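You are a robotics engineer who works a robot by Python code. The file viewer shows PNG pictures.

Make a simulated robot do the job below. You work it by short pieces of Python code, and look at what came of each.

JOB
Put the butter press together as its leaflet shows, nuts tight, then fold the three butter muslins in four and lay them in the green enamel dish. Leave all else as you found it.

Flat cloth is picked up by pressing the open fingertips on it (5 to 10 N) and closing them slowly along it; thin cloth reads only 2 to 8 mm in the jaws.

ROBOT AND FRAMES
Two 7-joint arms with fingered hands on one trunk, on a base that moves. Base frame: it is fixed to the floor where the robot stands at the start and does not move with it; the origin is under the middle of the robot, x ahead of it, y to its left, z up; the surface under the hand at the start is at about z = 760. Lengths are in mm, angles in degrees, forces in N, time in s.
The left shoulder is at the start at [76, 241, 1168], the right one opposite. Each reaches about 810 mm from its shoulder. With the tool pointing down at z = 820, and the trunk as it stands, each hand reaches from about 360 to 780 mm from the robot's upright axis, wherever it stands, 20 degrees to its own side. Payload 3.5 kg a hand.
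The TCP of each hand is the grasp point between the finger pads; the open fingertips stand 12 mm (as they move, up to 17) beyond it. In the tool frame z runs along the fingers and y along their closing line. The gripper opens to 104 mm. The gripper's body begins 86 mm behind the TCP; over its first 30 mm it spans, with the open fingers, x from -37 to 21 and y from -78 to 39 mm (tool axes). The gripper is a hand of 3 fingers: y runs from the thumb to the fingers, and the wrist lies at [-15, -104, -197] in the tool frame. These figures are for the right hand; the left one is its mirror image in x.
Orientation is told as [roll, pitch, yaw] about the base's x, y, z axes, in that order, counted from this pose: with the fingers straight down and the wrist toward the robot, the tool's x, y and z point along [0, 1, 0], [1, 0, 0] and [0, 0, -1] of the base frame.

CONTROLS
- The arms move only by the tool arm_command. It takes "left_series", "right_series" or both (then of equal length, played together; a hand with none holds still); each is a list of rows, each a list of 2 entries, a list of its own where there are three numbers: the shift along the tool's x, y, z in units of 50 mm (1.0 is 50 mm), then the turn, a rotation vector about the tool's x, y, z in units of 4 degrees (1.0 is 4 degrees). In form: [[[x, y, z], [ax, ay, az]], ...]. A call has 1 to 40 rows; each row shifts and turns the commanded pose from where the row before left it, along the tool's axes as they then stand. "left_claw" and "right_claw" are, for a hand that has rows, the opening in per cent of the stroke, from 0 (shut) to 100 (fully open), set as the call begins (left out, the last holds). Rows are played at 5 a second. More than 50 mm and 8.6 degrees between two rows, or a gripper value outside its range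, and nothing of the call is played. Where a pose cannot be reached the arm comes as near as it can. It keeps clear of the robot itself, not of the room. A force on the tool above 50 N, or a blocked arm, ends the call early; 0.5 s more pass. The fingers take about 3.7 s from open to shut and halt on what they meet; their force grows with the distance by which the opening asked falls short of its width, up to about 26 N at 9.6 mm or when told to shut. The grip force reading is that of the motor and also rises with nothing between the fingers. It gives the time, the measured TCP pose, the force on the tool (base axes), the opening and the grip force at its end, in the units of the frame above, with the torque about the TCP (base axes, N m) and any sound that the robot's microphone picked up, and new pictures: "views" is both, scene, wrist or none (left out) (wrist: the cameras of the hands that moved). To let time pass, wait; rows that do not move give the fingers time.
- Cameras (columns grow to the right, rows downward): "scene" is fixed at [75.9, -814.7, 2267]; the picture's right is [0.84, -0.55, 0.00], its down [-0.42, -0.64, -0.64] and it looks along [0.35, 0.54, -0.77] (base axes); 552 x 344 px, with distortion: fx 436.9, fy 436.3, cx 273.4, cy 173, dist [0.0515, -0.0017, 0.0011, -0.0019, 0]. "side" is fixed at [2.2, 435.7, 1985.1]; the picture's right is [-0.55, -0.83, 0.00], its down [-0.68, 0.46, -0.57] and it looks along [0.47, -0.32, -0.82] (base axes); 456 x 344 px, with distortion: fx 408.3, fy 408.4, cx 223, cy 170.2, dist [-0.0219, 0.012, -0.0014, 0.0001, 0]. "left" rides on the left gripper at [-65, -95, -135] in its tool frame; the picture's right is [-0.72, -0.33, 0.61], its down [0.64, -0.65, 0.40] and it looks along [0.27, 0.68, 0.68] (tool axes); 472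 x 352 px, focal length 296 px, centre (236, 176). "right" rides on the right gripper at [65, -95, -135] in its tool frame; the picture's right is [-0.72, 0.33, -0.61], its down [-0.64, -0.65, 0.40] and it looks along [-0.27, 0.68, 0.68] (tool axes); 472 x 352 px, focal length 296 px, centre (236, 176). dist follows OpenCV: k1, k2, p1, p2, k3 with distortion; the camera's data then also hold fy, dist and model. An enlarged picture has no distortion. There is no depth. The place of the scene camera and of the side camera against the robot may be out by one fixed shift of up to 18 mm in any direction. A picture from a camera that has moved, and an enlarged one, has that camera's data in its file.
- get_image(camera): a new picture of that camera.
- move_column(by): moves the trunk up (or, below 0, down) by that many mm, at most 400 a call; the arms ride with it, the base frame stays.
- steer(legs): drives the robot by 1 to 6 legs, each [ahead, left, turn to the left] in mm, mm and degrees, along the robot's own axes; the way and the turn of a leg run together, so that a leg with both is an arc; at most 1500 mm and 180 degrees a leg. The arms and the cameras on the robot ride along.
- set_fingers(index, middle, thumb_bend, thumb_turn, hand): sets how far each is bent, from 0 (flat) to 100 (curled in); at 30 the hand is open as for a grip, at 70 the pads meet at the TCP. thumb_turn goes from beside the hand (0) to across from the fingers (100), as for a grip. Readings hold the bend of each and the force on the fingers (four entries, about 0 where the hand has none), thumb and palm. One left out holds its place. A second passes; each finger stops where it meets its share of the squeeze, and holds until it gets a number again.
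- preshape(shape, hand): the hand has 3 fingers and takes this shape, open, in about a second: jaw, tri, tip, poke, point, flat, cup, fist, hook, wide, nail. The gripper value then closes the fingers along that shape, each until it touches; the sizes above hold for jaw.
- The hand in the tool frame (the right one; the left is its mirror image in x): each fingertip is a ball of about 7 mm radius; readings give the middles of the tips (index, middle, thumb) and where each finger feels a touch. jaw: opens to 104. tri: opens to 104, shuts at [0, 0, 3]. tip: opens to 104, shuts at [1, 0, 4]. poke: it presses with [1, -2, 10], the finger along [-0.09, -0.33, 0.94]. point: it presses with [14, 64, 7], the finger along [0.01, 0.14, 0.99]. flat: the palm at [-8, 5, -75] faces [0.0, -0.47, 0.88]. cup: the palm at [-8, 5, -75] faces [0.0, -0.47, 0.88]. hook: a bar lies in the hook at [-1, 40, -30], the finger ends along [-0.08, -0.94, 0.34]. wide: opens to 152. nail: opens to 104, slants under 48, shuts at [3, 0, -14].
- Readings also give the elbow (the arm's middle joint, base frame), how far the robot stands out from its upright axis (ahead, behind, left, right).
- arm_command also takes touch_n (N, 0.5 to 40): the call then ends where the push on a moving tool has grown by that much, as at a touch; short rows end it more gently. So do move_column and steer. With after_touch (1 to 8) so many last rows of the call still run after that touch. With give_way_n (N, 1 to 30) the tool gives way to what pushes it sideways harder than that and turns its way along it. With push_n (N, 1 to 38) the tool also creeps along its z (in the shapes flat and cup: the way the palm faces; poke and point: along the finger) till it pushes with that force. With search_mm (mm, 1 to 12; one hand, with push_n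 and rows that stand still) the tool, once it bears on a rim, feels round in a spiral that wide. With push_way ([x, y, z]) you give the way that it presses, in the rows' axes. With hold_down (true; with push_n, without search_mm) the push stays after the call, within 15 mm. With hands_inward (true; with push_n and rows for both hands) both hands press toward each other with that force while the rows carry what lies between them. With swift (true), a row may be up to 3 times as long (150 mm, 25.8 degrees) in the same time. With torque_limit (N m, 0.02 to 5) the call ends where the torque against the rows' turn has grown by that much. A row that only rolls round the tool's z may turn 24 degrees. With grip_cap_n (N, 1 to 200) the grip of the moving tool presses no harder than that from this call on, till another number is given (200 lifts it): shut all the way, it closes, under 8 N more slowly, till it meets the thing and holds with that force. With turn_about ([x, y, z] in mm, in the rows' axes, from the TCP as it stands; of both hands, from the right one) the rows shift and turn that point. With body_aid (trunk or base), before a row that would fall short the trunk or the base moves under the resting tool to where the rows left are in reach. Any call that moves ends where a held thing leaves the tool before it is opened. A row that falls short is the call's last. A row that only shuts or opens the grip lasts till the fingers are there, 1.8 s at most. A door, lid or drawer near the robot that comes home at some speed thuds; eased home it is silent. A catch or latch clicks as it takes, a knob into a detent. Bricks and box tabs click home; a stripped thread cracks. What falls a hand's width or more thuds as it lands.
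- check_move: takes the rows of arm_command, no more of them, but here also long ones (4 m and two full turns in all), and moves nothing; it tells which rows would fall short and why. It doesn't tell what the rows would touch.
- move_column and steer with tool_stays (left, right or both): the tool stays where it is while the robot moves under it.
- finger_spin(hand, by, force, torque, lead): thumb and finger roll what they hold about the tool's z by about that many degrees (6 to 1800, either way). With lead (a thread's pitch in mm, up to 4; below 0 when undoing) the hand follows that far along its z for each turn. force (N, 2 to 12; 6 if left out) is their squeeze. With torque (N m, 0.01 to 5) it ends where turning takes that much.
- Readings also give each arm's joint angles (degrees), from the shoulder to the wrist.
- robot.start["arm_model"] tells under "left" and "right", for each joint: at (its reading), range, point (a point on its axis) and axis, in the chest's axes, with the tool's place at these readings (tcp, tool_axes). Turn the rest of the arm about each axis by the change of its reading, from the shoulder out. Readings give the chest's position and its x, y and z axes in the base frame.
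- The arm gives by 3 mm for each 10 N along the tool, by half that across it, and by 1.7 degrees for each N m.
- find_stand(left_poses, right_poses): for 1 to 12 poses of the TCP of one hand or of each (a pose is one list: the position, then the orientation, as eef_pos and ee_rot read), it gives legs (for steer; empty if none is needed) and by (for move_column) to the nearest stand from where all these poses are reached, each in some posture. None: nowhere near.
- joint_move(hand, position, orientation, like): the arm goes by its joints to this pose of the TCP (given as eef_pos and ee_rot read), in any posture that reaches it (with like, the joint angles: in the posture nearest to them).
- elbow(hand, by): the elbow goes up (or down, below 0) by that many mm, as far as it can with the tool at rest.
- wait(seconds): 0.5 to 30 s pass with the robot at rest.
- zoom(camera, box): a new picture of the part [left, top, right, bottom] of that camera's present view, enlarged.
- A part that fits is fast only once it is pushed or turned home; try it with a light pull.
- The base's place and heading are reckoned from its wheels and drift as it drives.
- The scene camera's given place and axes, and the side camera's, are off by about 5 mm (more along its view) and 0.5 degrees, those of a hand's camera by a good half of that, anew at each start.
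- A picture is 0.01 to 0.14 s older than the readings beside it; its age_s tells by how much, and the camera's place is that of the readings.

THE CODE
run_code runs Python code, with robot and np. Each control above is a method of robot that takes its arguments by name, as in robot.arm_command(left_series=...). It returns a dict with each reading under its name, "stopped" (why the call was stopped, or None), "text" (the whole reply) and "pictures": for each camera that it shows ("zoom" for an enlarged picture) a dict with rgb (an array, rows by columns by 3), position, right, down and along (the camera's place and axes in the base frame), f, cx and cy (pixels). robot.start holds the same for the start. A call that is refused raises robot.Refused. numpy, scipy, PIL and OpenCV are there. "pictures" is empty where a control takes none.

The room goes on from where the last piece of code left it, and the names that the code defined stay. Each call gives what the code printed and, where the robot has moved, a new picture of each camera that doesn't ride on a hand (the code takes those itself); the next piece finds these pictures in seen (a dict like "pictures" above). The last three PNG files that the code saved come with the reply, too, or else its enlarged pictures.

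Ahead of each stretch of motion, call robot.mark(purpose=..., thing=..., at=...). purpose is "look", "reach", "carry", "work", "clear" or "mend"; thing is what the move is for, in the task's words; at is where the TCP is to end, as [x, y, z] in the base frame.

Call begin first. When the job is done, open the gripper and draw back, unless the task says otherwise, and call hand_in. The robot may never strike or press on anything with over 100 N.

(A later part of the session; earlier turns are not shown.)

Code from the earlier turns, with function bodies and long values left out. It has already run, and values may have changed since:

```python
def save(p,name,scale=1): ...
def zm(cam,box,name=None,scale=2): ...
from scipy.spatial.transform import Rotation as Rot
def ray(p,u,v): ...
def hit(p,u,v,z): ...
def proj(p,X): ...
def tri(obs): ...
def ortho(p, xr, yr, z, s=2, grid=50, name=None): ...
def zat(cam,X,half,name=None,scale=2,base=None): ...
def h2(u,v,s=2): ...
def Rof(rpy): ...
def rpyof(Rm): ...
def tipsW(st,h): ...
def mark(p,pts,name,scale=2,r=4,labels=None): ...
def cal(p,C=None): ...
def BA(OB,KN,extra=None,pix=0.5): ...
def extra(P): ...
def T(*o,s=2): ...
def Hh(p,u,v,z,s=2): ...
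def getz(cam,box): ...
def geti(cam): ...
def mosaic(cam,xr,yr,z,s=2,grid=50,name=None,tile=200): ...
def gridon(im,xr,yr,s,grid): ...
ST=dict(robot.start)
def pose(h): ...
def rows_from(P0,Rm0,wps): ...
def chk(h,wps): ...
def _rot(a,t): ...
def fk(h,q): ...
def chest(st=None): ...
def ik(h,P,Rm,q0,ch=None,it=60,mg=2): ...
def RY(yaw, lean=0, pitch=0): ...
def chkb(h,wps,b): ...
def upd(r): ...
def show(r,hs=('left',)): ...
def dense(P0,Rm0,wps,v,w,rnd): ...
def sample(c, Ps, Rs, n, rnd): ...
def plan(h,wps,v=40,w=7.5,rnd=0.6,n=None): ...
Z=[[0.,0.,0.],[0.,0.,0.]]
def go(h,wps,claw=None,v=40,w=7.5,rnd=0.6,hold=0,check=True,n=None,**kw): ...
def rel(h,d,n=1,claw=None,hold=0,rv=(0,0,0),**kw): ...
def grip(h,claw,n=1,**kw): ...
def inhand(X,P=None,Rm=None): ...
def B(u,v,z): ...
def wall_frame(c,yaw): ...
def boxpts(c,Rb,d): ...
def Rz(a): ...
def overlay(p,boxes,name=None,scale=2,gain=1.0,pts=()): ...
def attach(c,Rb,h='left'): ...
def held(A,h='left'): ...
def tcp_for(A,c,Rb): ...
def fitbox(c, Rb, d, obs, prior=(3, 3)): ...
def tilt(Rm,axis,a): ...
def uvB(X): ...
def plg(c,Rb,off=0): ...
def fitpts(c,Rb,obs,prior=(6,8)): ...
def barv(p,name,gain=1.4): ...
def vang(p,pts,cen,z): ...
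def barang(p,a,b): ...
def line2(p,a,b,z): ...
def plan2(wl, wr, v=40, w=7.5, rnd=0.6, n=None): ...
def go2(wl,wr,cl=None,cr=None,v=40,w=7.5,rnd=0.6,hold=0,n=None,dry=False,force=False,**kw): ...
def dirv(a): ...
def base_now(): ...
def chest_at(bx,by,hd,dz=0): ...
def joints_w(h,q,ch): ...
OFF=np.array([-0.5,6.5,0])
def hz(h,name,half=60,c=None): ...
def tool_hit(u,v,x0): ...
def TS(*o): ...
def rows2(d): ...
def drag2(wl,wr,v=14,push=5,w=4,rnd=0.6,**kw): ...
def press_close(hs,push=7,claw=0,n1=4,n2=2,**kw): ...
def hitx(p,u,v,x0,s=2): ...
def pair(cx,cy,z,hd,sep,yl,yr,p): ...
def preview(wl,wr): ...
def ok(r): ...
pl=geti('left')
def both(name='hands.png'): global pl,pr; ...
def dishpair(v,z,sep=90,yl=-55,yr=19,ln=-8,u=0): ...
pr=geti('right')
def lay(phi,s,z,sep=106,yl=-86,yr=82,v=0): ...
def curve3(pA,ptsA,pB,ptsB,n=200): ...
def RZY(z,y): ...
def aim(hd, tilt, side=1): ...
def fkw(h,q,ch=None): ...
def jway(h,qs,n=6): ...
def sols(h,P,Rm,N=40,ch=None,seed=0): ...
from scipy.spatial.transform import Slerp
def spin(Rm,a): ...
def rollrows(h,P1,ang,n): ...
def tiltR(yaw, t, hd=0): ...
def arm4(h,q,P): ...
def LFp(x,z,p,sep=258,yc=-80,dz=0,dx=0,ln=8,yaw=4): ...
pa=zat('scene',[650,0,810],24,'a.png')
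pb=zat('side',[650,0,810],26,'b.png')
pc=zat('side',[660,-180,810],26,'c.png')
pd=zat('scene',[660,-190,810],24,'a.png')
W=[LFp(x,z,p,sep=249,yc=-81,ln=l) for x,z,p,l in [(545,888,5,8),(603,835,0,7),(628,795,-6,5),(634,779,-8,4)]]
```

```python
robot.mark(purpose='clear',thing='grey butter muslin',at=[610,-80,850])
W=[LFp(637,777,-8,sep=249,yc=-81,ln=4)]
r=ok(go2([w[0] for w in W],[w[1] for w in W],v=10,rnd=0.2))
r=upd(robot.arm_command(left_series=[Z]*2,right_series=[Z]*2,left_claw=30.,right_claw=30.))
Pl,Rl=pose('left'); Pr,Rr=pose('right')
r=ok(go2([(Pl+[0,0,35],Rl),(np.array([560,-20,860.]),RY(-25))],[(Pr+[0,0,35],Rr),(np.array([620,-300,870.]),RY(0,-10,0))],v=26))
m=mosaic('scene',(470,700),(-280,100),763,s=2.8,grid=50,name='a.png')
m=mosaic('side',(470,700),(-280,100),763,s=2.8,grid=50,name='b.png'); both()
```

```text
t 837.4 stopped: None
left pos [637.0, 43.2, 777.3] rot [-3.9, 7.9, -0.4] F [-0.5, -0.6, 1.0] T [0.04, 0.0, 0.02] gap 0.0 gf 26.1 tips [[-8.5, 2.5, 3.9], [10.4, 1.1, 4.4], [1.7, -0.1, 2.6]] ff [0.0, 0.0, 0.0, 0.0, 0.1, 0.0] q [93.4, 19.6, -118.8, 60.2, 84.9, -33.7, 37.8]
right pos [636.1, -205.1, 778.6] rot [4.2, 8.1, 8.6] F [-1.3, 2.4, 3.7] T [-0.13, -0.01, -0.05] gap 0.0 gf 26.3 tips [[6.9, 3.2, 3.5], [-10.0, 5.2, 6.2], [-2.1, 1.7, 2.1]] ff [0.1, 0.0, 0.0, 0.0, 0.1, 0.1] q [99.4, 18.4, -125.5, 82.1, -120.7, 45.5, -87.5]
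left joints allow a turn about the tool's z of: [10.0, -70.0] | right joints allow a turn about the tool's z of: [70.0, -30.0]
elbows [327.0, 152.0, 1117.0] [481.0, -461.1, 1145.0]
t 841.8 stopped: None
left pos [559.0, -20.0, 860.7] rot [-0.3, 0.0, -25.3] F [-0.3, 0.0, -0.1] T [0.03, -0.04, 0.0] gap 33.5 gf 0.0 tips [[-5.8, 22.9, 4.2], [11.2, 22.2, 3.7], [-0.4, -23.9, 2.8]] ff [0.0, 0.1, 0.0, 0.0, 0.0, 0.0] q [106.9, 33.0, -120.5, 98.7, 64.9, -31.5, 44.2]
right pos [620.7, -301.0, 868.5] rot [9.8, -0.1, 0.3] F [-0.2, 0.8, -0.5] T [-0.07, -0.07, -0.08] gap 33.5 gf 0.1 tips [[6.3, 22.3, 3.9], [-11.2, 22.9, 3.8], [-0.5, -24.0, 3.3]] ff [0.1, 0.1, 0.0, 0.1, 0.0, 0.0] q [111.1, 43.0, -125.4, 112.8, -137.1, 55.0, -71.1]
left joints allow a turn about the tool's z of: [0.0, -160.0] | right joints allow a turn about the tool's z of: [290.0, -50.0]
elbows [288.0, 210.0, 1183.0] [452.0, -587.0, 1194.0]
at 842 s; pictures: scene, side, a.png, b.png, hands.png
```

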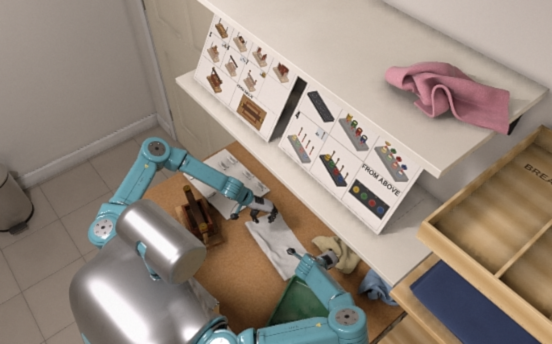

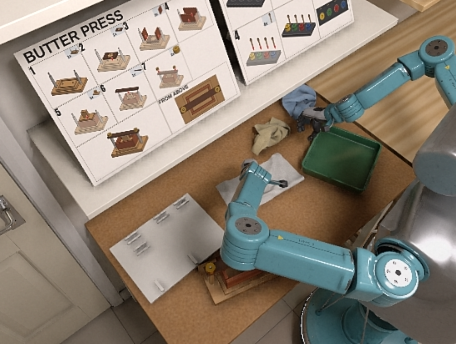

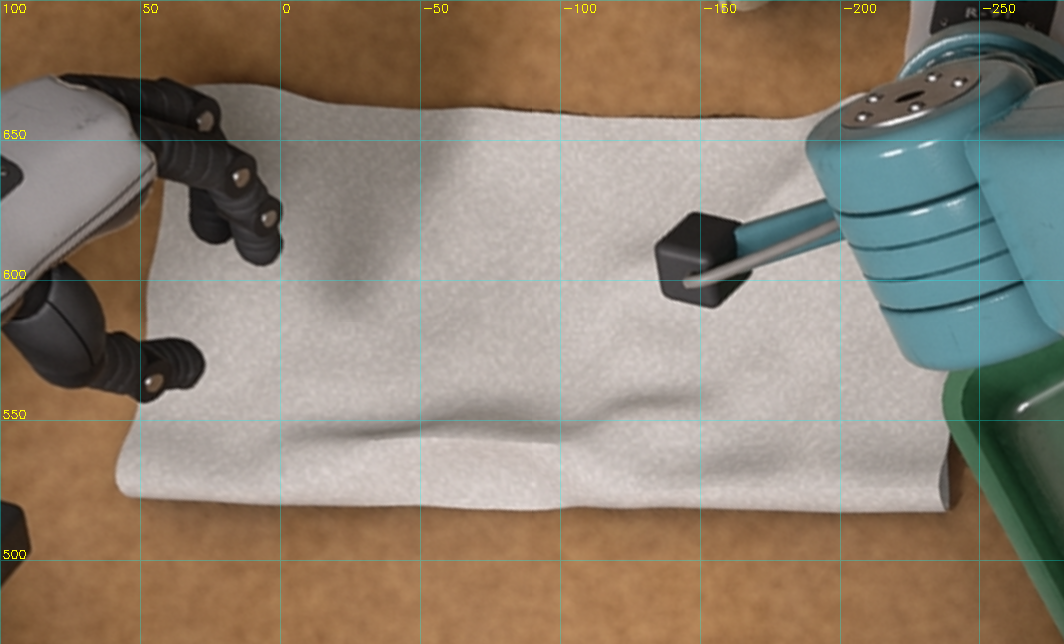

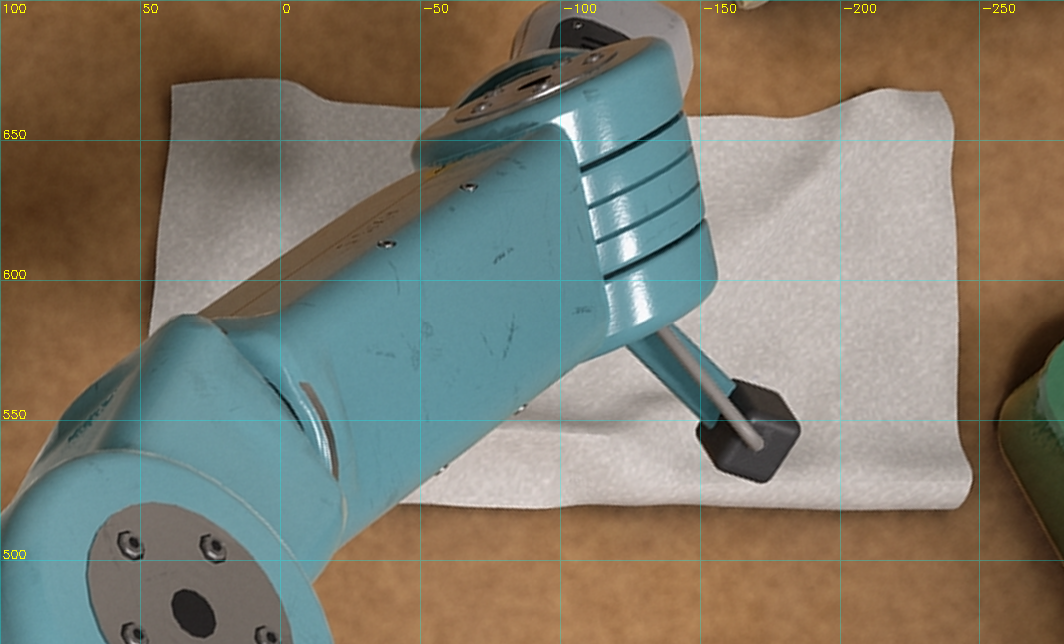

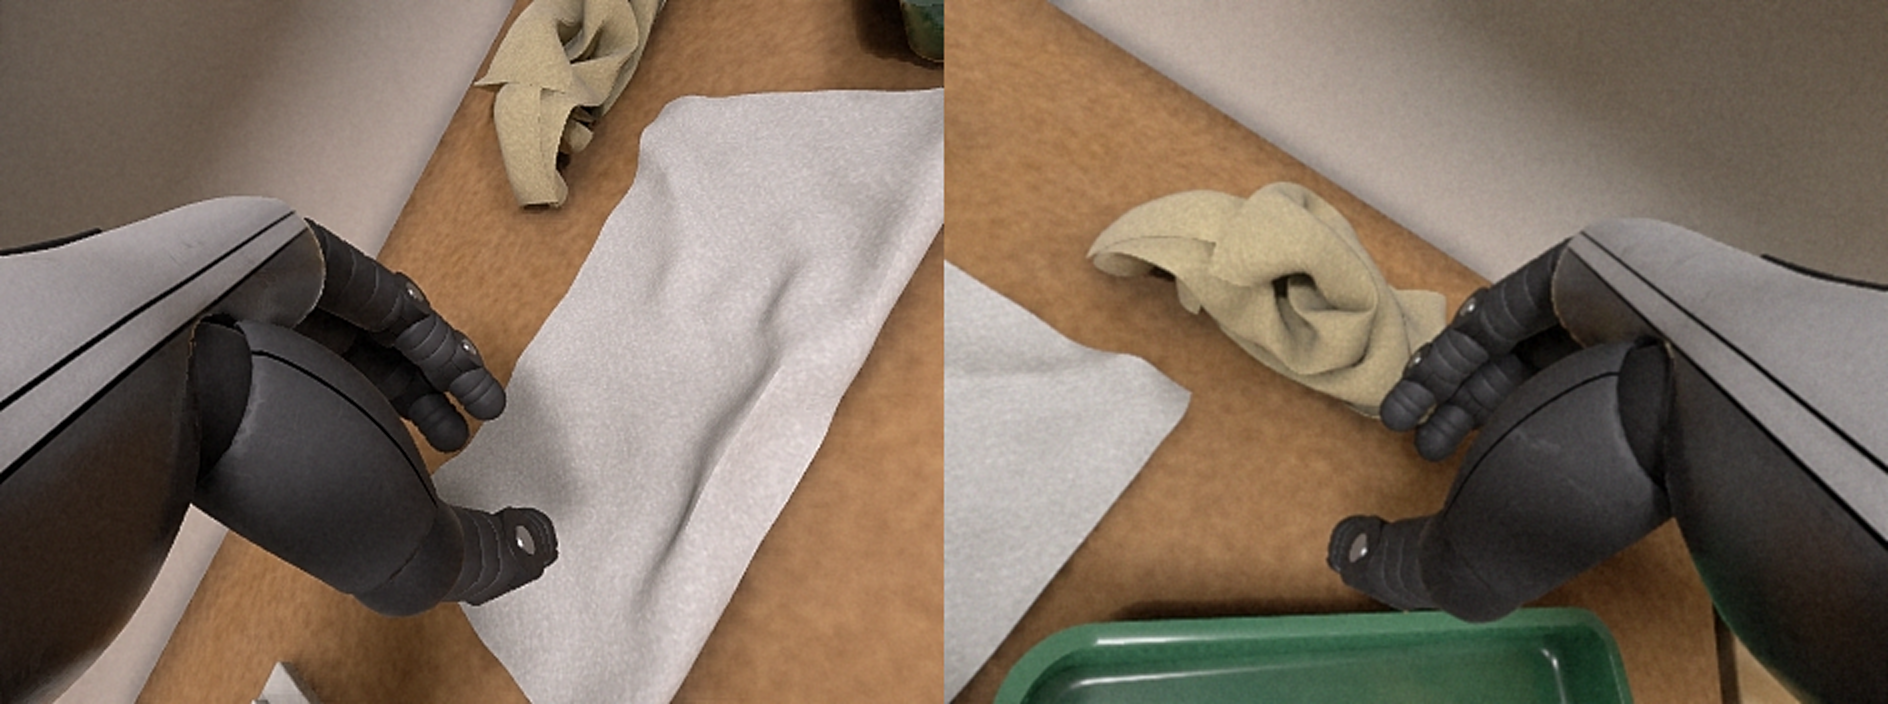

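```python
Pr,Rr=pose('right'); q=np.array(ST['right_joint angles'],float)
Pw=np.array([612,-290,840.]); Rw=RY(90,0,24)
qe,e,er,el=ik('right',Pw,Rw,[85,40,-85,95,100,-55,-55]); print('end',qe.round(),e,el.round())
keys=[q[4:],[-115,22,-70],[-80,4,-68],[60,-4,-60],[qe[4]-15,-20,qe[6]],qe[4:]]
cum=np.r_[0,np.cumsum([np.abs(np.array(b)-a).max() for a,b in zip(keys,keys[1:])])]
path=[]
for s in np.linspace(0,cum[-1],20)[1:]:
    q[4:]=[np.interp(s,cum,[k[i] for k in keys]) for i in range(3)]; t=s/cum[-1]
    q,e=arm4('right',q,Pr+(Pw-Pr)*t+np.array([0,-25,35])*np.sin(np.pi*t)); P_,R_=fkw('right',q); path.append((P_,R_,q.copy()))
for P_,R_,q_ in path: print(q_.round(),P_.round(),R_[:,2].round(2),R_[:,1].round(2),'cam',(P_+R_@[65,-95,-135]).round())
```

```text
end [ 64.  50. -71.  79. 132. -48. -80.] 0.1718635231049197 [ 406. -623. 1046.]
[ 113.   49. -128.  110. -127.   40.  -71.] [ 620. -304.  873.] [-0.1  0.4 -0.9] [ 1.  -0.1 -0.2] cam [ 552. -295. 1036.]
[ 113.   54. -131.  107. -116.   23.  -70.] [ 620. -308.  877.] [-0.2  0.7 -0.7] [ 0.9 -0.1 -0.3] cam [ 575. -339. 1046.]
[ 112.   57. -133.  105. -102.   15.  -69.] [ 619. -311.  881.] [-0.2  0.8 -0.5] [ 0.8 -0.2 -0.5] cam [ 595. -371. 1046.]
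[ 111.   59. -136.  105.  -86.    7.  -68.] [ 619. -314.  884.] [-0.1  0.9 -0.3] [ 0.7 -0.2 -0.7] cam [ 609. -405. 1036.]
[ 110.   60. -137.  106.  -71.    3.  -67.] [ 618. -316.  887.] [ 0.1  1.  -0.2] [ 0.5 -0.2 -0.8] cam [ 616. -429. 1024.]
[ 110.   61. -137.  108.  -55.    3.  -67.] [ 618. -318.  889.] [ 0.2  1.  -0.1] [ 0.3 -0.1 -0.9] cam [ 621. -448. 1010.]
[ 110.   62. -138.  110.  -40.    2.  -66.] [ 618. -320.  890.] [ 0.4  0.9 -0. ] [ 0.1 -0.1 -1. ] cam [ 620. -464.  993.]
[ 110.   62. -138.  111.  -25.    1.  -65.] [ 617. -321.  890.] [ 0.5  0.8 -0. ] [-0.1  0.1 -1. ] cam [ 614. -476.  976.]
[ 111.   62. -138.  113.   -9.   -0.  -64.] [ 617. -321.  890.] [ 0.7  0.8 -0.1] [-0.3  0.2 -0.9] cam [ 604. -483.  960.]
[ 111.   62. -137.  114.    6.   -1.  -63.] [ 616. -320.  888.] [ 0.8  0.7 -0.1] [-0.4  0.4 -0.8] cam [ 590. -486.  946.]
[ 111.   61. -137.  115.   22.   -2.  -62.] [ 616. -319.  886.] [ 0.8  0.6 -0.2] [-0.5  0.5 -0.7] cam [ 575. -484.  935.]
[ 112.   60. -136.  115.   37.   -3.  -61.] [ 615. -317.  883.] [ 0.8  0.5 -0.3] [-0.6  0.6 -0.5] cam [ 559. -479.  928.]
[ 112.   59. -135.  114.   53.   -4.  -60.] [ 615. -314.  878.] [ 0.8  0.3 -0.5] [-0.6  0.8 -0.4] cam [ 543. -470.  925.]
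[ 112.   57. -134.  113.   68.   -6.  -63.] [ 614. -311.  873.] [ 0.8  0.3 -0.6] [-0.5  0.8 -0.3] cam [ 533. -459.  928.]
[ 112.   54. -132.  111.   83.  -11.  -68.] [ 614. -308.  867.] [ 0.7  0.2 -0.7] [-0.5  0.8 -0.2] cam [ 529. -448.  936.]
[ 112.   51. -130.  107.   99.  -15.  -74.] [ 613. -304.  861.] [ 0.6  0.1 -0.8] [-0.4  0.9 -0.2] cam [ 529. -437.  943.]
[ 111.   48. -129.  102.  114.  -19.  -79.] [ 613. -299.  854.] [ 0.5  0.1 -0.9] [-0.4  0.9 -0.1] cam [ 532. -426.  948.]
[ 109.   42. -126.   93.  124.  -33.  -80.] [ 612. -295.  847.] [ 0.3  0.  -0.9] [-0.4  0.9 -0.1] cam [ 550. -409.  967.]
[ 105.   34. -122.   79.  132.  -48.  -80.] [ 612. -290.  840.] [ 0.1 -0.1 -1. ] [-0.4  0.9 -0.1] cam [ 573. -390.  981.]
at 842 s; pictures: none, as the robot has not moved
```

```python
Pw=np.array([612,-295,860.])
qe,e,er,el=ik('right',Pw,Rw,qe); q0=np.array(ST['right_joint angles'],float); print(qe.round())
for t in np.linspace(0,1,11):
    q=q0+(qe-q0)*t; P_,R_=fkw('right',q); J=joints_w('right',q,chest()); print(P_.round(),R_[:,2].round(2),'cam',(P_+R_@[65,-95,-135]).round(),'elbow',J[3].round(),'wrist',J[5].round())
```

```text
[ 66.  52. -71.  81. 132. -49. -78.]
[ 621. -300.  869.] [ 0.   0.2 -1. ] cam [ 525. -260. 1013.] elbow [ 452. -587. 1194.] wrist [ 516. -350. 1061.]
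[ 559. -253.  858.] [-0.3  0.5 -0.8] cam [ 538. -250. 1034.] elbow [ 452. -590. 1178.] wrist [ 528. -348. 1058.]
[ 529. -196.  893.] [-0.5  0.8 -0.5] cam [ 569. -252. 1056.] elbow [ 451. -593. 1162.] wrist [ 541. -350. 1055.]
[ 548. -155.  951.] [-0.3  1.  -0. ] cam [ 612. -272. 1067.] elbow [ 449. -596. 1146.] wrist [ 554. -354. 1051.]
[ 610. -148.  999.] [0.1 1.  0.3] cam [ 654. -310. 1056.] elbow [ 445. -600. 1131.] wrist [ 567. -362. 1047.]
[ 687. -179. 1012.] [0.6 0.8 0.3] cam [ 678. -355. 1024.] elbow [ 441. -604. 1116.] wrist [ 579. -373. 1041.]
[ 746. -233.  981.] [0.9 0.5 0.1] cam [ 677. -397.  979.] elbow [ 436. -609. 1103.] wrist [ 592. -386. 1034.]
[ 761. -286.  920.] [ 0.9  0.2 -0.2] cam [ 650. -424.  939.] elbow [ 429. -614. 1090.] wrist [ 603. -403. 1027.]
[ 729. -316.  860.] [ 0.8  0.1 -0.6] cam [ 610. -434.  917.] elbow [ 422. -619. 1078.] wrist [ 613. -423. 1018.]
[ 670. -314.  834.] [ 0.4  0.1 -0.9] cam [ 572. -435.  920.] elbow [ 414. -625. 1066.] wrist [ 621. -445. 1008.]
[ 612. -295.  860.] [ 0.   0.4 -0.9] cam [ 547. -437.  945.] elbow [ 405. -631. 1056.] wrist [ 627. -471.  998.]
at 842 s; pictures: none, as the robot has not moved
```

```python
for sd in ([105,34,-122,79,132,-48,-80],[85,45,-100,85,132,-40,-80]):
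    for P_ in ([612,-295,860],[625,-215,776]):
        q,e,er,el=ik('right',P_,Rw,sd); print(q.round(),round(e,1),el.round())
```

```text
[  87.   52. -103.   81.  158.  -41.  -94.] 0.0 [ 425. -628. 1112.]
[ 74.  34. -97.  61. 158. -40. -99.] 0.2 [ 446. -542. 1047.]
[ 78.  53. -90.  81. 146. -44. -86.] 0.2 [ 417. -632. 1090.]
[ 70.  34. -88.  61. 147. -42. -94.] 0.0 [ 439. -545. 1033.]
at 842 s; pictures: none, as the robot has not moved
```

```python
Rw=RY(84,0,22); Pw=np.array([618,-295,850.])
wr=[(P_,R_) for P_,R_,q_ in path[:17]]+[(Pw+[0,-3,4],RY(100,-12,16)),(Pw,Rw)]
Pl,Rl=pose('left'); Lp=np.array([534,-192,812.]); LR=RY(-90,0,-0.7); sl=Slerp([0,1],Rot.from_matrix([Rl,LR]))
wl=[(Pl+(Lp-Pl)*t*np.array([1,1,t**3]),sl(t).as_matrix()) for t in np.linspace(0,1,len(wr)+1)[1:]]
a,S=plan2(wl,wr,20,12,0.5); print(len(a['left_series']))
t=robot.check_move(**a)['text']; print(t)
if t.startswith('every row'):
    robot.mark(purpose='reach',thing='grey butter muslin',at=Lp.tolist())
    r=upd(robot.arm_command(**a,swift=True,left_claw=26.,right_claw=34.)); show(r,('left','right')); print(r['left_elbow'],r['right_elbow'])
    both()
```

```text
30
every row is in reach
left fingertips at the last pose, as now bent (base frame): [[529.0, -215.0, 808.0], [546.0, -215.0, 808.0], [535.0, -168.0, 810.0]]
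right fingertips at the last pose, as now bent (base frame): [[614.0, -272.0, 855.0], [631.0, -274.0, 855.0], [615.0, -316.0, 838.0]]
t 848.4 stopped: None
left pos [534.1, -191.9, 812.3] rot [0.1, 0.6, -90.1] F [0.1, -0.3, 0.9] T [0.13, 0.0, 0.01] gap 24.8 gf 0.0 tips [[-6.1, 20.8, 4.3], [11.0, 20.7, 4.1], [0.6, -21.0, 2.5]] ff [0.1, 0.1, 0.0, 0.0, 0.1, 0.0] q [87.0, 7.4, -100.8, 66.6, 114.9, -49.9, -58.0]
right pos [617.7, -295.7, 850.9] rot [0.3, -22.2, 83.7] F [0.3, -0.5, -0.2] T [0.06, 0.01, 0.04] gap 35.1 gf 0.1 tips [[6.0, 23.3, 4.8], [-11.1, 25.8, 3.3], [0.2, -25.6, 3.4]] ff [0.0, 0.0, 0.0, 0.0, 0.0, 0.0] q [73.9, 54.2, -84.1, 84.9, -43.6, 38.0, 104.3]
left joints allow a turn about the tool's z of: [30.0, -20.0] | right joints allow a turn about the tool's z of: [30.0, -360.0]
[348.0, 88.0, 1091.0] [409.0, -638.0, 1078.0]
at 848 s; pictures: scene, side, hands.png
```

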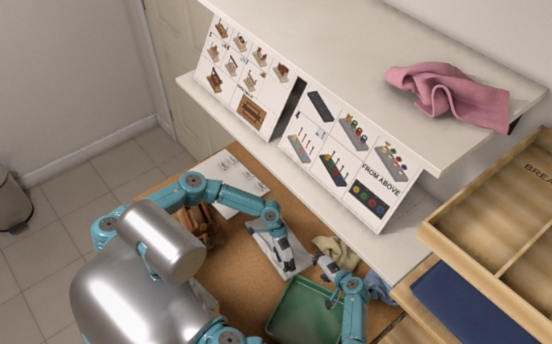

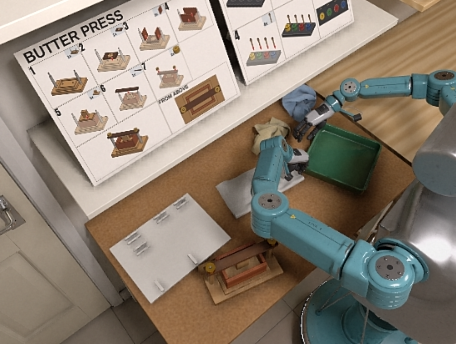

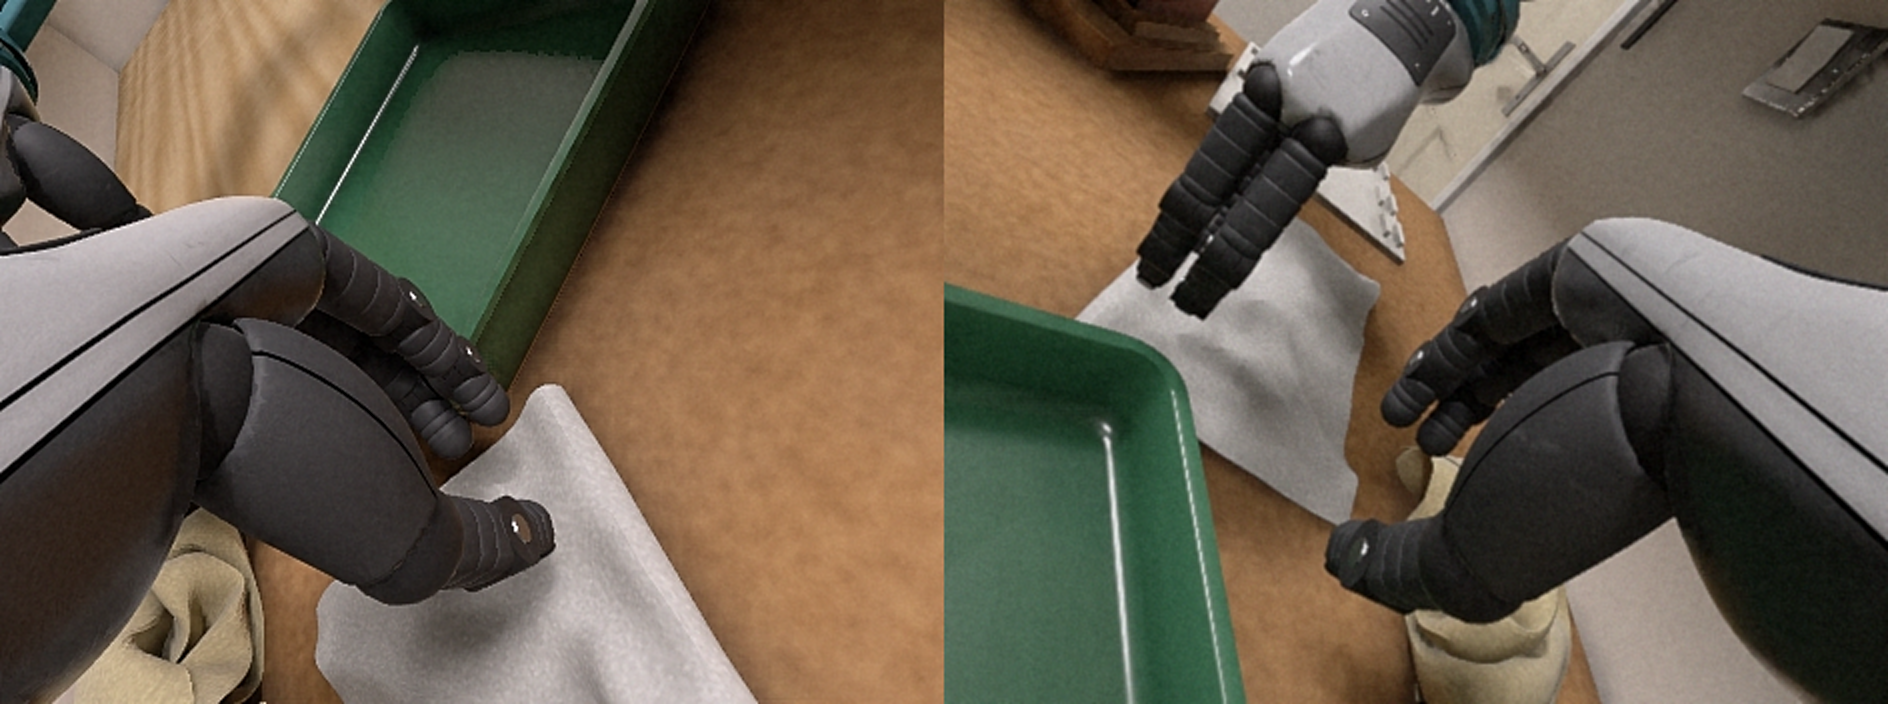

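```python
for uv,z in (((553,384),772),((500,440),763),((450,480),763),((640,505),768),((755,695),768),((316,655),762),((322,598),762)): print(uv,Hh(pl,*uv,z))
for uv,z in (((200,335),801),((228,362),801),((240,400),801),((256,441),762),((385,521),762),((410,478),762)): print('r',uv,Hh(pr,*uv,z))
```

```text
(553, 384) [ 516.3 -231.3  772. ]
(500, 440) [ 549.4 -233.4  763. ]
(450, 480) [ 577.4 -233.7  763. ]
(640, 505) [ 513.7 -176.4  768. ]
(755, 695) [ 514.6 -120.   768. ]
(316, 655) [ 670.2 -207.8  762. ]
(322, 598) [ 661.1 -228.7  762. ]
r (200, 335) [ 541.1 -241.9  801. ]
r (228, 362) [ 554.2 -245.9  801. ]
r (240, 400) [ 564.4 -259.7  801. ]
r (256, 441) [ 585.4 -230.   762. ]
r (385, 521) [ 656.1 -230.1  762. ]
r (410, 478) [ 667.5 -192.8  762. ]
at 848 s; pictures: none, as the robot has not moved
```

```python
robot.mark(purpose='reach',thing='grey butter muslin',at=[531,-190,773])
r=ok(go('left',[(np.array([531,-190,795.]),LR),(np.array([531,-190,775.5]),LR)],v=12))
r=upd(robot.arm_command(left_series=[Z]*4,push_n=5.5)); show(r,('left',))
r=upd(robot.arm_command(left_series=[Z]*2,left_claw=0.,push_n=5)); show(r,('left',))
robot.mark(purpose='work',thing='grey butter muslin',at=[540,-186,842])
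P,Rm=pose('left')
r=ok(go('left',[(P+[0,0,15],Rm),(P+[12,2,70],Rm)],v=11))
pl_=hz('left','a.png',200); pr_=hz('right','c.png',130,c=[590,-220,790])
pa=zat('scene',[600,-215,790],28,'b.png'); pa['cam']='scene'
```

```text
t 849.8 stopped: None
left pos [531.8, -190.4, 775.7] rot [0.1, 0.6, -90.0] F [-0.2, -0.5, 1.1] T [0.13, -0.03, 0.01] gap 24.8 gf 0.1 tips [[-6.1, 20.8, 4.3], [11.0, 20.7, 4.1], [0.6, -21.0, 2.5]] ff [0.0, 0.1, 0.0, 0.0, 0.1, 0.0] q [83.1, 6.0, -102.1, 62.3, 115.2, -47.9, -62.3]
left joints allow a turn about the tool's z of: [30.0, -20.0]
t 851.3 stopped: None
left pos [531.6, -190.4, 773.0] rot [0.2, 0.3, -90.0] F [-0.8, -0.2, 4.6] T [0.06, -0.12, 0.03] gap 25.0 gf 0.1 tips [[-6.1, 20.8, 4.3], [11.3, 20.4, 4.2], [0.6, -21.0, 2.5]] ff [0.0, 0.7, 0.1, 0.0, 0.0, 0.1] q [82.5, 5.9, -101.8, 61.9, 115.2, -47.8, -62.9]
left_mean force: [-0.63, -0.01, 2.91] | left_touch: [-, [13.8, 52.4, -25.8], -] | right_mean force: [0.35, -0.61, -0.04] | left joints allow a turn about the tool's z of: [30.0, -20.0]
t 853.7 stopped: None
left pos [531.2, -190.5, 772.1] rot [0.1, 0.5, -90.0] F [-1.2, 0.4, 4.8] T [0.09, -0.08, 0.02] gap 0.0 gf 26.0 tips [[-2.1, 10.0, 3.5], [13.7, 4.1, 3.9], [2.3, -2.6, 3.4]] ff [0.0, 0.1, 0.0, 0.1, 0.0, 0.0] q [82.5, 5.8, -101.9, 61.8, 115.0, -47.8, -62.7]
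left_mean force: [-1.4, -0.4, 4.34] | right_mean force: [0.32, -0.61, -0.11] | left joints allow a turn about the tool's z of: [30.0, -20.0]
t 855.9 stopped: None
left pos [543.0, -188.4, 840.2] rot [0.1, 0.6, -90.1] F [-0.4, -0.3, 0.0] T [0.1, -0.05, 0.0] gap 0.0 gf 26.3 tips [[-2.1, 10.0, 3.5], [13.9, 4.7, 3.8], [2.3, -2.6, 3.4]] ff [0.0, 0.0, 0.1, 0.0, 0.0, 0.1] q [89.9, 7.4, -100.0, 66.1, 117.0, -52.4, -58.0]
left joints allow a turn about the tool's z of: [30.0, -20.0]
at 856 s; pictures: scene, side, a.png, c.png, b.png
```

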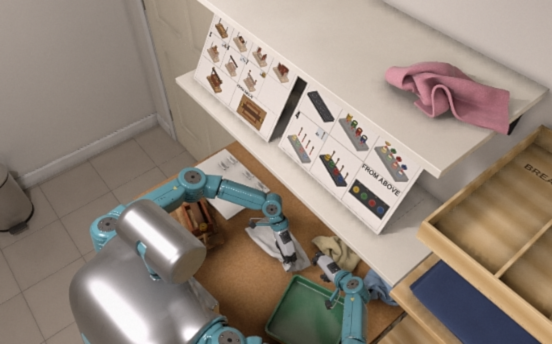

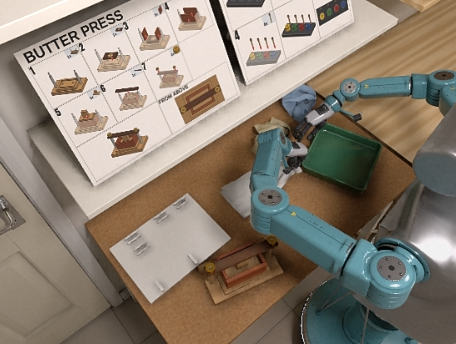

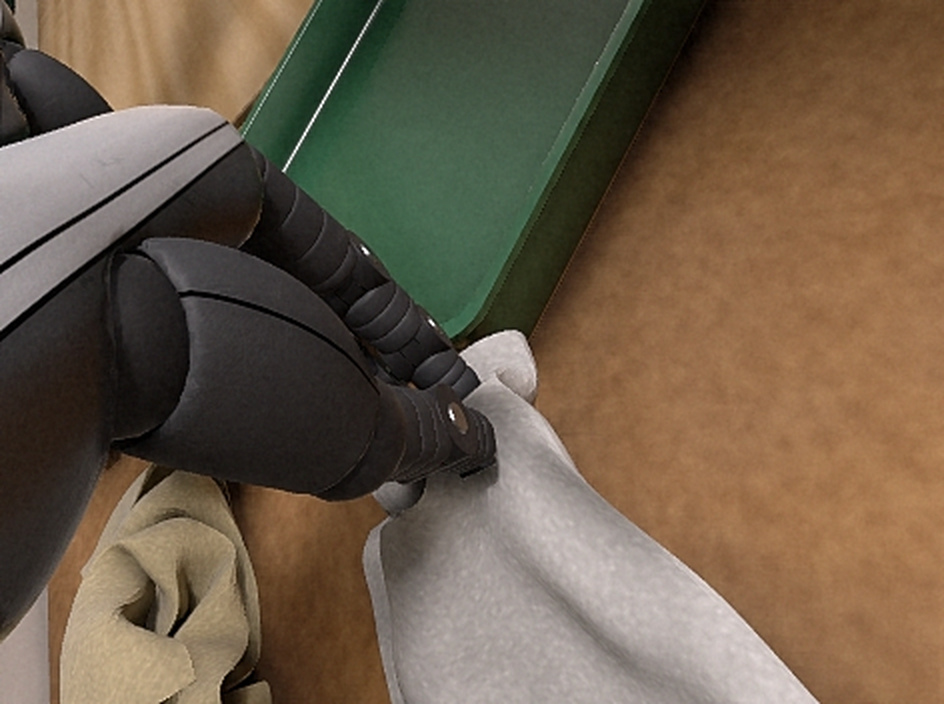

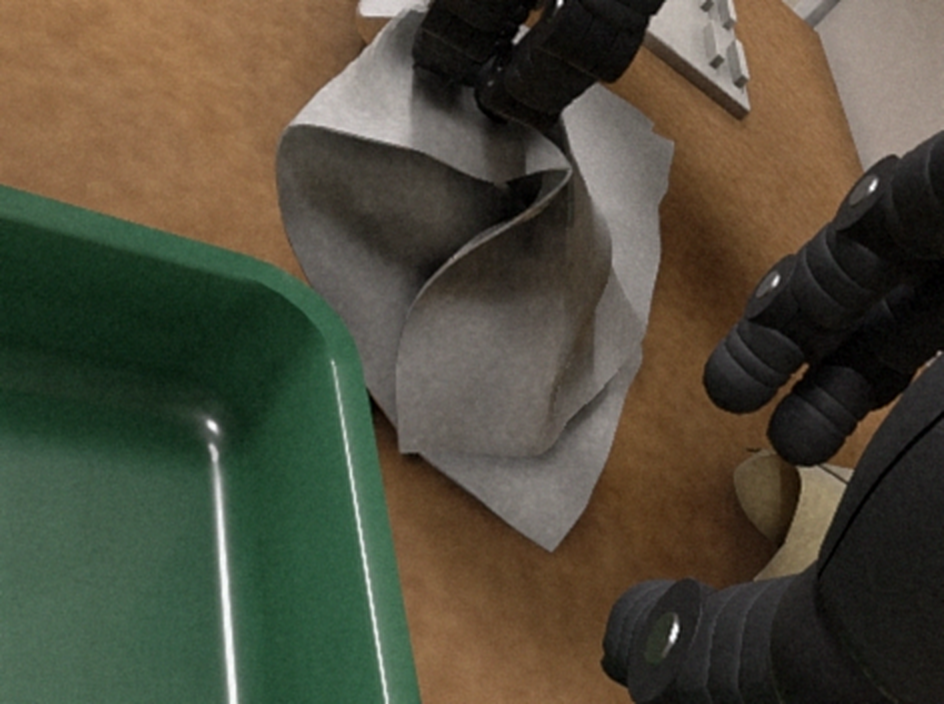

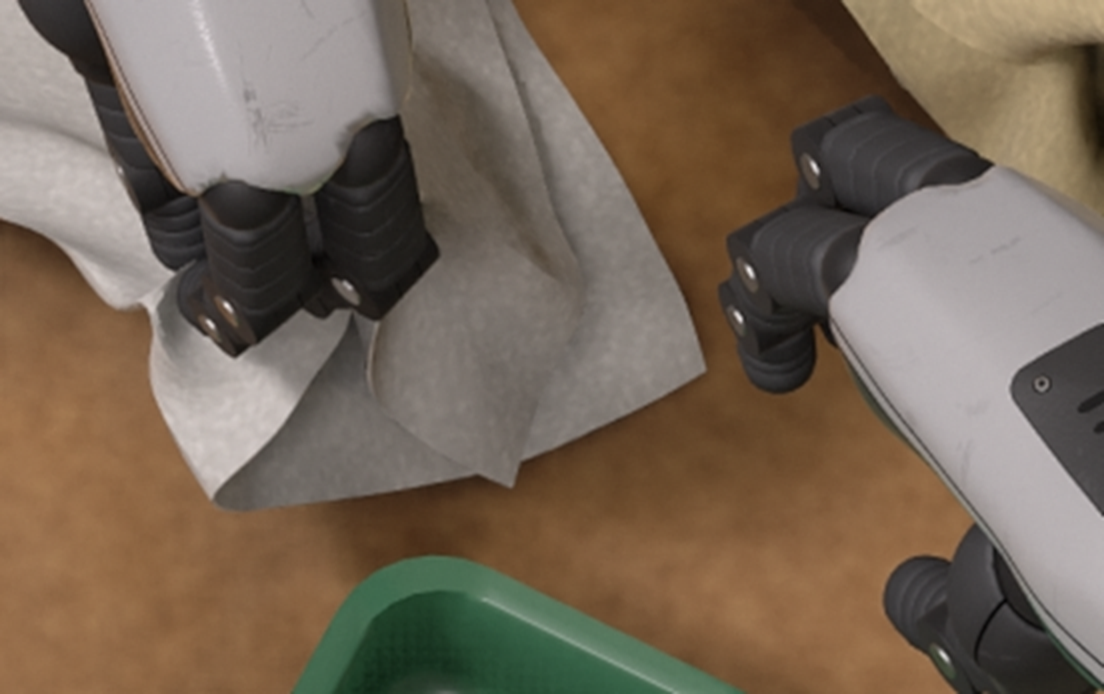

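```python
print('T',TS((pr_,400,452),(pa,513,488))); print('B',TS((pr_,552,550),(pa,705,370)))
print('short'); curve3(pr_,[(397,400),(400,340),(420,292),(460,253),(520,218)],pa,[(513,488),(470,470),(400,425),(372,385),(372,350),(378,325)])
print('far'); curve3(pr_,[(450,455),(500,455),(545,452),(580,410),(620,370)],pa,[(513,488),(525,440),(545,380),(580,305),(570,265),(545,210),(510,60)])
```

```text
T (array([ 590.6, -232.7,  764.1]), array([0.5, 0.5]))
B (array([ 635.9, -232.7,  763.2]), array([0.5, 0.5]))
short
(397, 400) -> [372. 360.] [ 592.4 -185.   736.3] 0.0
(400, 340) -> [419. 437.] [ 575.2 -221.8  782.8] 0.0
(420, 292) -> [442. 452.] [ 569.  -236.2  807.1] 0.0
(460, 253) -> [376. 334.] [ 574.1 -208.   802.7] 0.0
(520, 218) -> [513. 488.] [ 565.  -265.2  850.6] 3.8
far
(450, 455) -> [534. 412.] [ 603.8 -221.   761.3] 0.0
(500, 455) -> [562. 344.] [ 615.7 -213.2  763.2] 0.0
(545, 452) -> [545. 210.] [ 636.  -181.3  746.5] 0.0
(580, 410) -> [530. 146.] [ 636.5 -174.3  761. ] 0.0
(620, 370) -> [510.  60.] [ 640.4 -161.7  772.3] 0.3
at 856 s; pictures: none, as the robot has not moved
```

```python
robot.mark(purpose='work',thing='grey butter muslin',at=[546,-170,880])
r=ok(go('left',[(np.array([546,-170,880.]),LR)],v=10,hold=1))
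pl_=hz('left','a.png',200); pr_=hz('right','c.png',150,c=[580,-200,805])
pa=zat('scene',[590,-200,800],28,'b.png'); pa['cam']='scene'
```

```text
t 858.0 stopped: None
left pos [546.4, -169.9, 879.7] rot [-0.3, 0.9, -90.0] F [-0.7, -0.5, -0.3] T [0.09, -0.09, 0.02] gap 0.0 gf 26.3 tips [[-2.1, 10.0, 3.5], [13.9, 4.7, 3.8], [2.3, -2.6, 3.4]] ff [0.1, 0.0, 0.0, 0.0, 0.0, 0.0] q [93.5, 10.6, -97.5, 68.8, 117.8, -56.7, -56.4]
left joints allow a turn about the tool's z of: [40.0, -30.0]
at 858 s; pictures: scene, side, a.png, c.png, b.png
```

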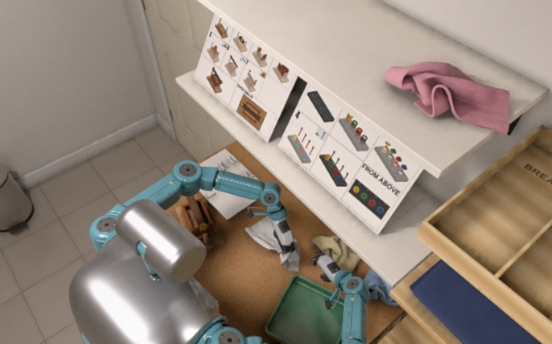

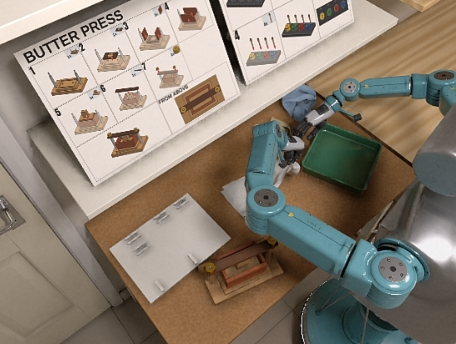

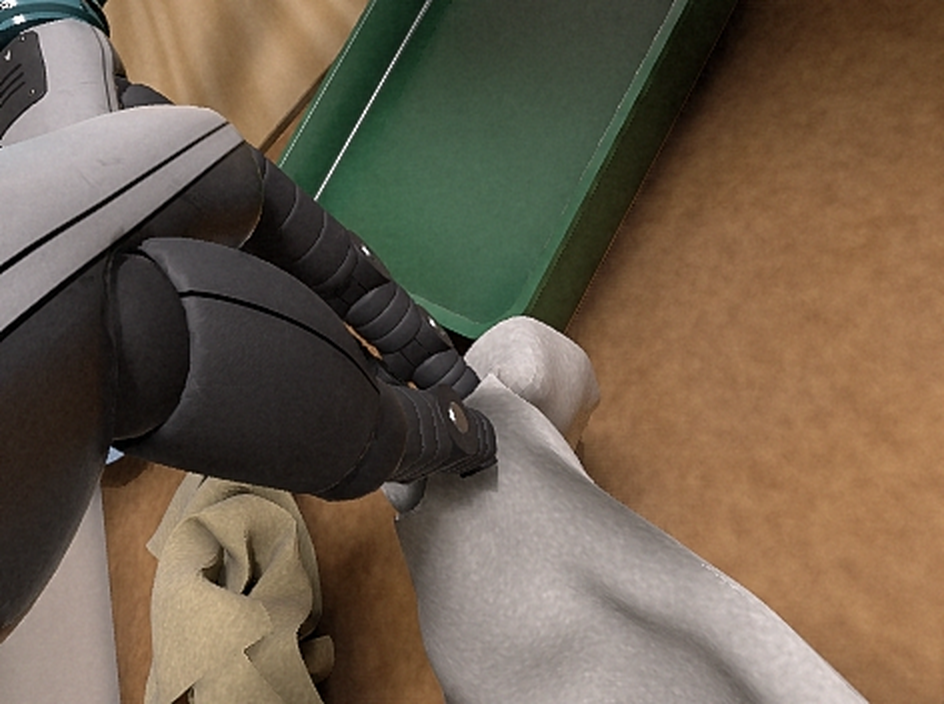

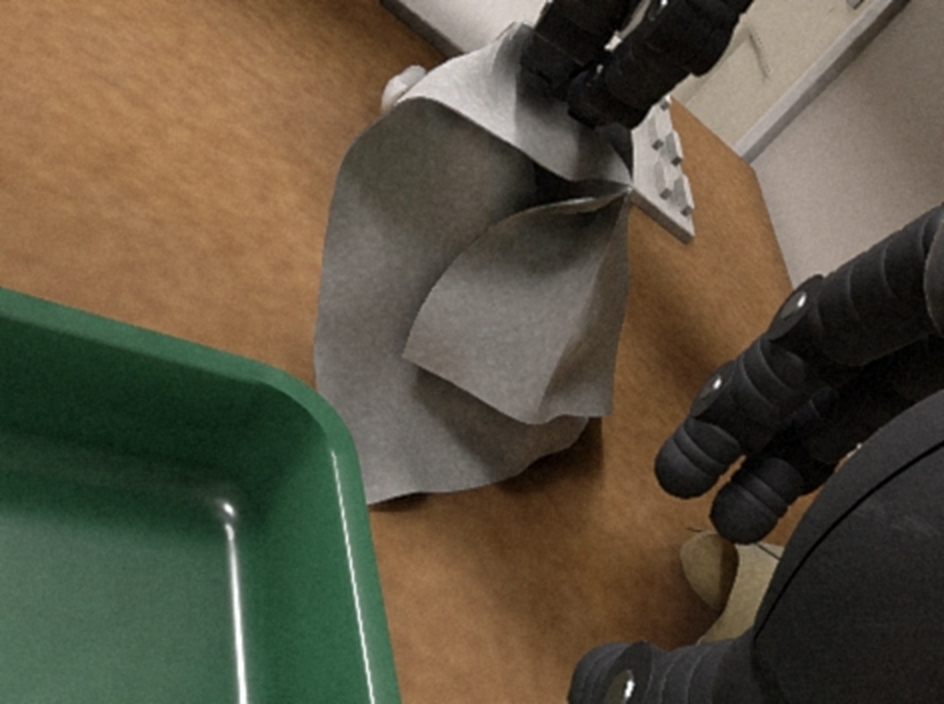

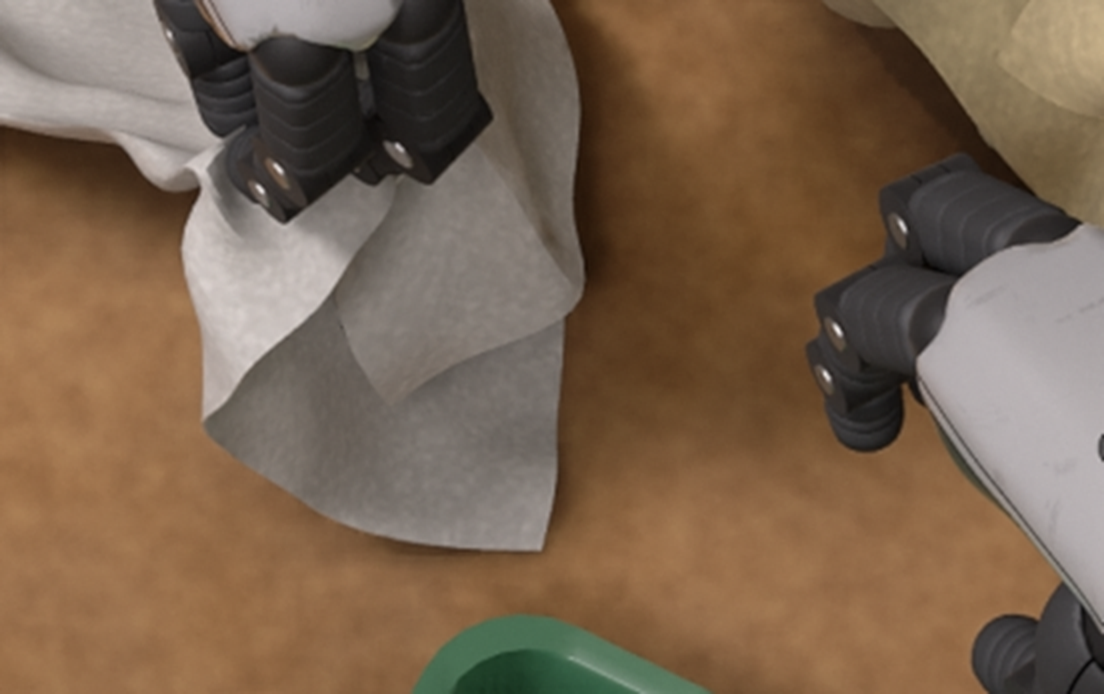

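```python
print('T',TS((pr_,403,356),(pa,392,405))); print('kink',TS((pr_,535,425),(pa,572,310)))
print('short'); curve3(pr_,[(412,325),(430,293),(470,245)],pa,[(392,405),(360,365),(340,320),(335,295)])
print('far'); curve3(pr_,[(440,377),(490,405)],pa,[(392,405),(440,375),(500,345),(560,320),(582,290)])
print('B short'); curve3(pr_,[(420,98),(380,120),(345,160),(328,230),(316,330)],pa,[(205,420),(240,452),(300,500),(370,535),(450,548),(543,550)])
print('tail'); curve3(pr_,[(450,112),(520,150),(580,180)],pa,[(205,420),(260,365),(330,290),(385,220),(398,185)])
print('B corner',Hh(pa,543,550,762)+OFF)
```

```text
T (array([ 566.5, -196.8,  788.5]), array([0.3, 0.3]))
kink (array([ 604.5, -203.7,  799.4]), array([2.2, 2.2]))
short
(412, 325) -> [369. 376.] [ 563.5 -192.7  796.2] 0.0
(430, 293) -> [347. 336.] [ 562.  -187.4  805. ] 0.0
(470, 245) -> [335. 295.] [ 560.3 -186.9  824. ] 1.5
far
(440, 377) -> [448. 371.] [ 578.4 -197.8  790.7] 0.0
(490, 405) -> [527. 334.] [ 593.7 -201.4  795.1] 0.0
B short
(420, 98) -> [469. 548.] [ 532.1 -264.2  879. ] 0.0
(380, 120) -> [409. 541.] [ 528.4 -252.1  865.7] 0.0
(345, 160) -> [333. 516.] [ 526.4 -232.2  844.5] 0.0
(328, 230) -> [244. 455.] [ 531.1 -198.5  808.4] 0.0
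(316, 330) -> [336. 518.] [ 544.1 -210.3  788.7] 0.0
tail
(450, 112) -> [290. 333.] [ 536.5 -203.4  857.4] 0.1
(520, 150) -> [357. 256.] [ 554.7 -198.2  859.6] 0.0
(580, 180) -> [398. 185.] [ 570.2 -190.8  860.9] 1.4
B corner [ 581.3 -226.5  762. ]
at 858 s; pictures: none, as the robot has not moved
```

```python
curve3(pr_,[(548,420),(565,417),(590,417),(612,415)],pa,[(560,320),(578,305),(585,275),(575,220),(580,120),(575,60),(550,0)])
print('ridge'); curve3(pr_,[(545,385),(570,320),(600,250)],pa,[(580,295),(545,245),(510,195),(480,145)])
G=np.array([598,-196,806.]); Rg=tiltR(42,26,132); pre=G-Rg[:,2]*35+dirv(-48)*12
preview(None,[(pre,Rg),(G,Rg)]); print('cam',(G+Rg@[65,-95,-135]).round(),'knuckle',(G+Rg@[20,50,-90]).round())
Pl,Rl=pose('left'); print('left knuckles',(Pl+Rl@[25,50,-60]).round(),(Pl+Rl@[25,40,-110]).round())
```

```text
(548, 420) -> [581. 250.] [ 611.5 -193.8  797.7] 0.0
(565, 417) -> [576. 199.] [ 617.8 -183.6  795.9] 0.0
(590, 417) -> [580. 130.] [ 627.8 -171.1  793.9] 0.0
(612, 415) -> [551.   2.] [ 643.9 -139.9  782.1] 0.0
ridge
(545, 385) -> [482. 148.] [ 611.9 -161.4  788. ] 0.0
(570, 320) -> [510. 195.] [ 596.5 -189.1  826.4] 0.4
(600, 250) -> [510. 195.] [ 586.6 -200.8  853.7] 0.6
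right [ 616. -216.  837.] [ 106.   34. -132.   86.  -38.   12.  169.] 0.1 0.0 [[470.0, -542.0, 1173.0], [606.0, -361.0, 1008.0]]
right [ 598. -196.  806.] [ 103.   29. -134.   86.  -38.    6.  170.] 0.0 0.0 [[475.0, -521.0, 1159.0], [587.0, -340.0, 977.0]]
cam [ 528. -260.  956.] knuckle [ 650. -179.  896.]
left knuckles [ 572. -221.  939.] [ 572. -212.  989.]
at 858 s; pictures: none, as the robot has not moved
```

```python
G=np.array([586,-192,802.]); Rg=aim(72,48); pre=G-Rg[:,2]*50
Pr,Rr=pose('right'); mid=Slerp([0,1],Rot.from_matrix([Rr,Rg]))(0.5).as_matrix()
W=[(np.array([605,-268,848.]),mid),(pre,Rg),(G,Rg)]
preview(None,W)
print(robot.check_move(right_series=plan('right',W,20,7.5,0.6))['text'])
for m,q,el in sols('right',G,Rg)[:8]: print(round(m),q.round(),el.round())
```

```text
right [ 605. -268.  848.] [  80.   58. -106.  105.  -32.  -11.  139.] 0.1 0.0 [[400.0, -655.0, 1096.0], [521.0, -443.0, 960.0]]
right [ 575. -227.  835.] [  76.   46. -107.  119.   -5.  -62.  158.] 0.0 0.0 [[427.0, -603.0, 1064.0], [427.0, -344.0, 956.0]]
right [ 586. -192.  802.] [  73.   37. -107.  109.   -7.  -61.  160.] 0.0 0.0 [[436.0, -563.0, 1041.0], [438.0, -309.0, 923.0]]
every row is in reach
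right fingertips at the last pose, as now bent (base frame): [[611.0, -192.0, 803.0], [609.0, -204.0, 791.0], [563.0, -182.0, 799.0]]
35 [ 41.  36. -67. 109.  -8. -57. 129.] [ 358. -576.  948.]
35 [ 16.  16. -31. 109.  -6. -53.  89.] [ 251. -511.  873.]
35 [ 47.  38. -74. 109.  -8. -58. 135.] [ 375. -578.  964.]
35 [ 46.  37. -72. 109.  -8. -58. 133.] [ 371. -578.  960.]
13 [  7. -10.  -8. 109.  -2. -51.  51.] [ 180. -400.  865.]
13 [  7. -10.  -8. 109.  -2. -51.  51.] [ 180. -399.  865.]
5 [  6. -18.  -2. 109.  -0. -50.  40.] [ 168. -365.  875.]
4 [  81.   35. -116.  109.   -6.  -62.  168.] [ 451. -549. 1066.]
at 858 s; pictures: scene, side
```

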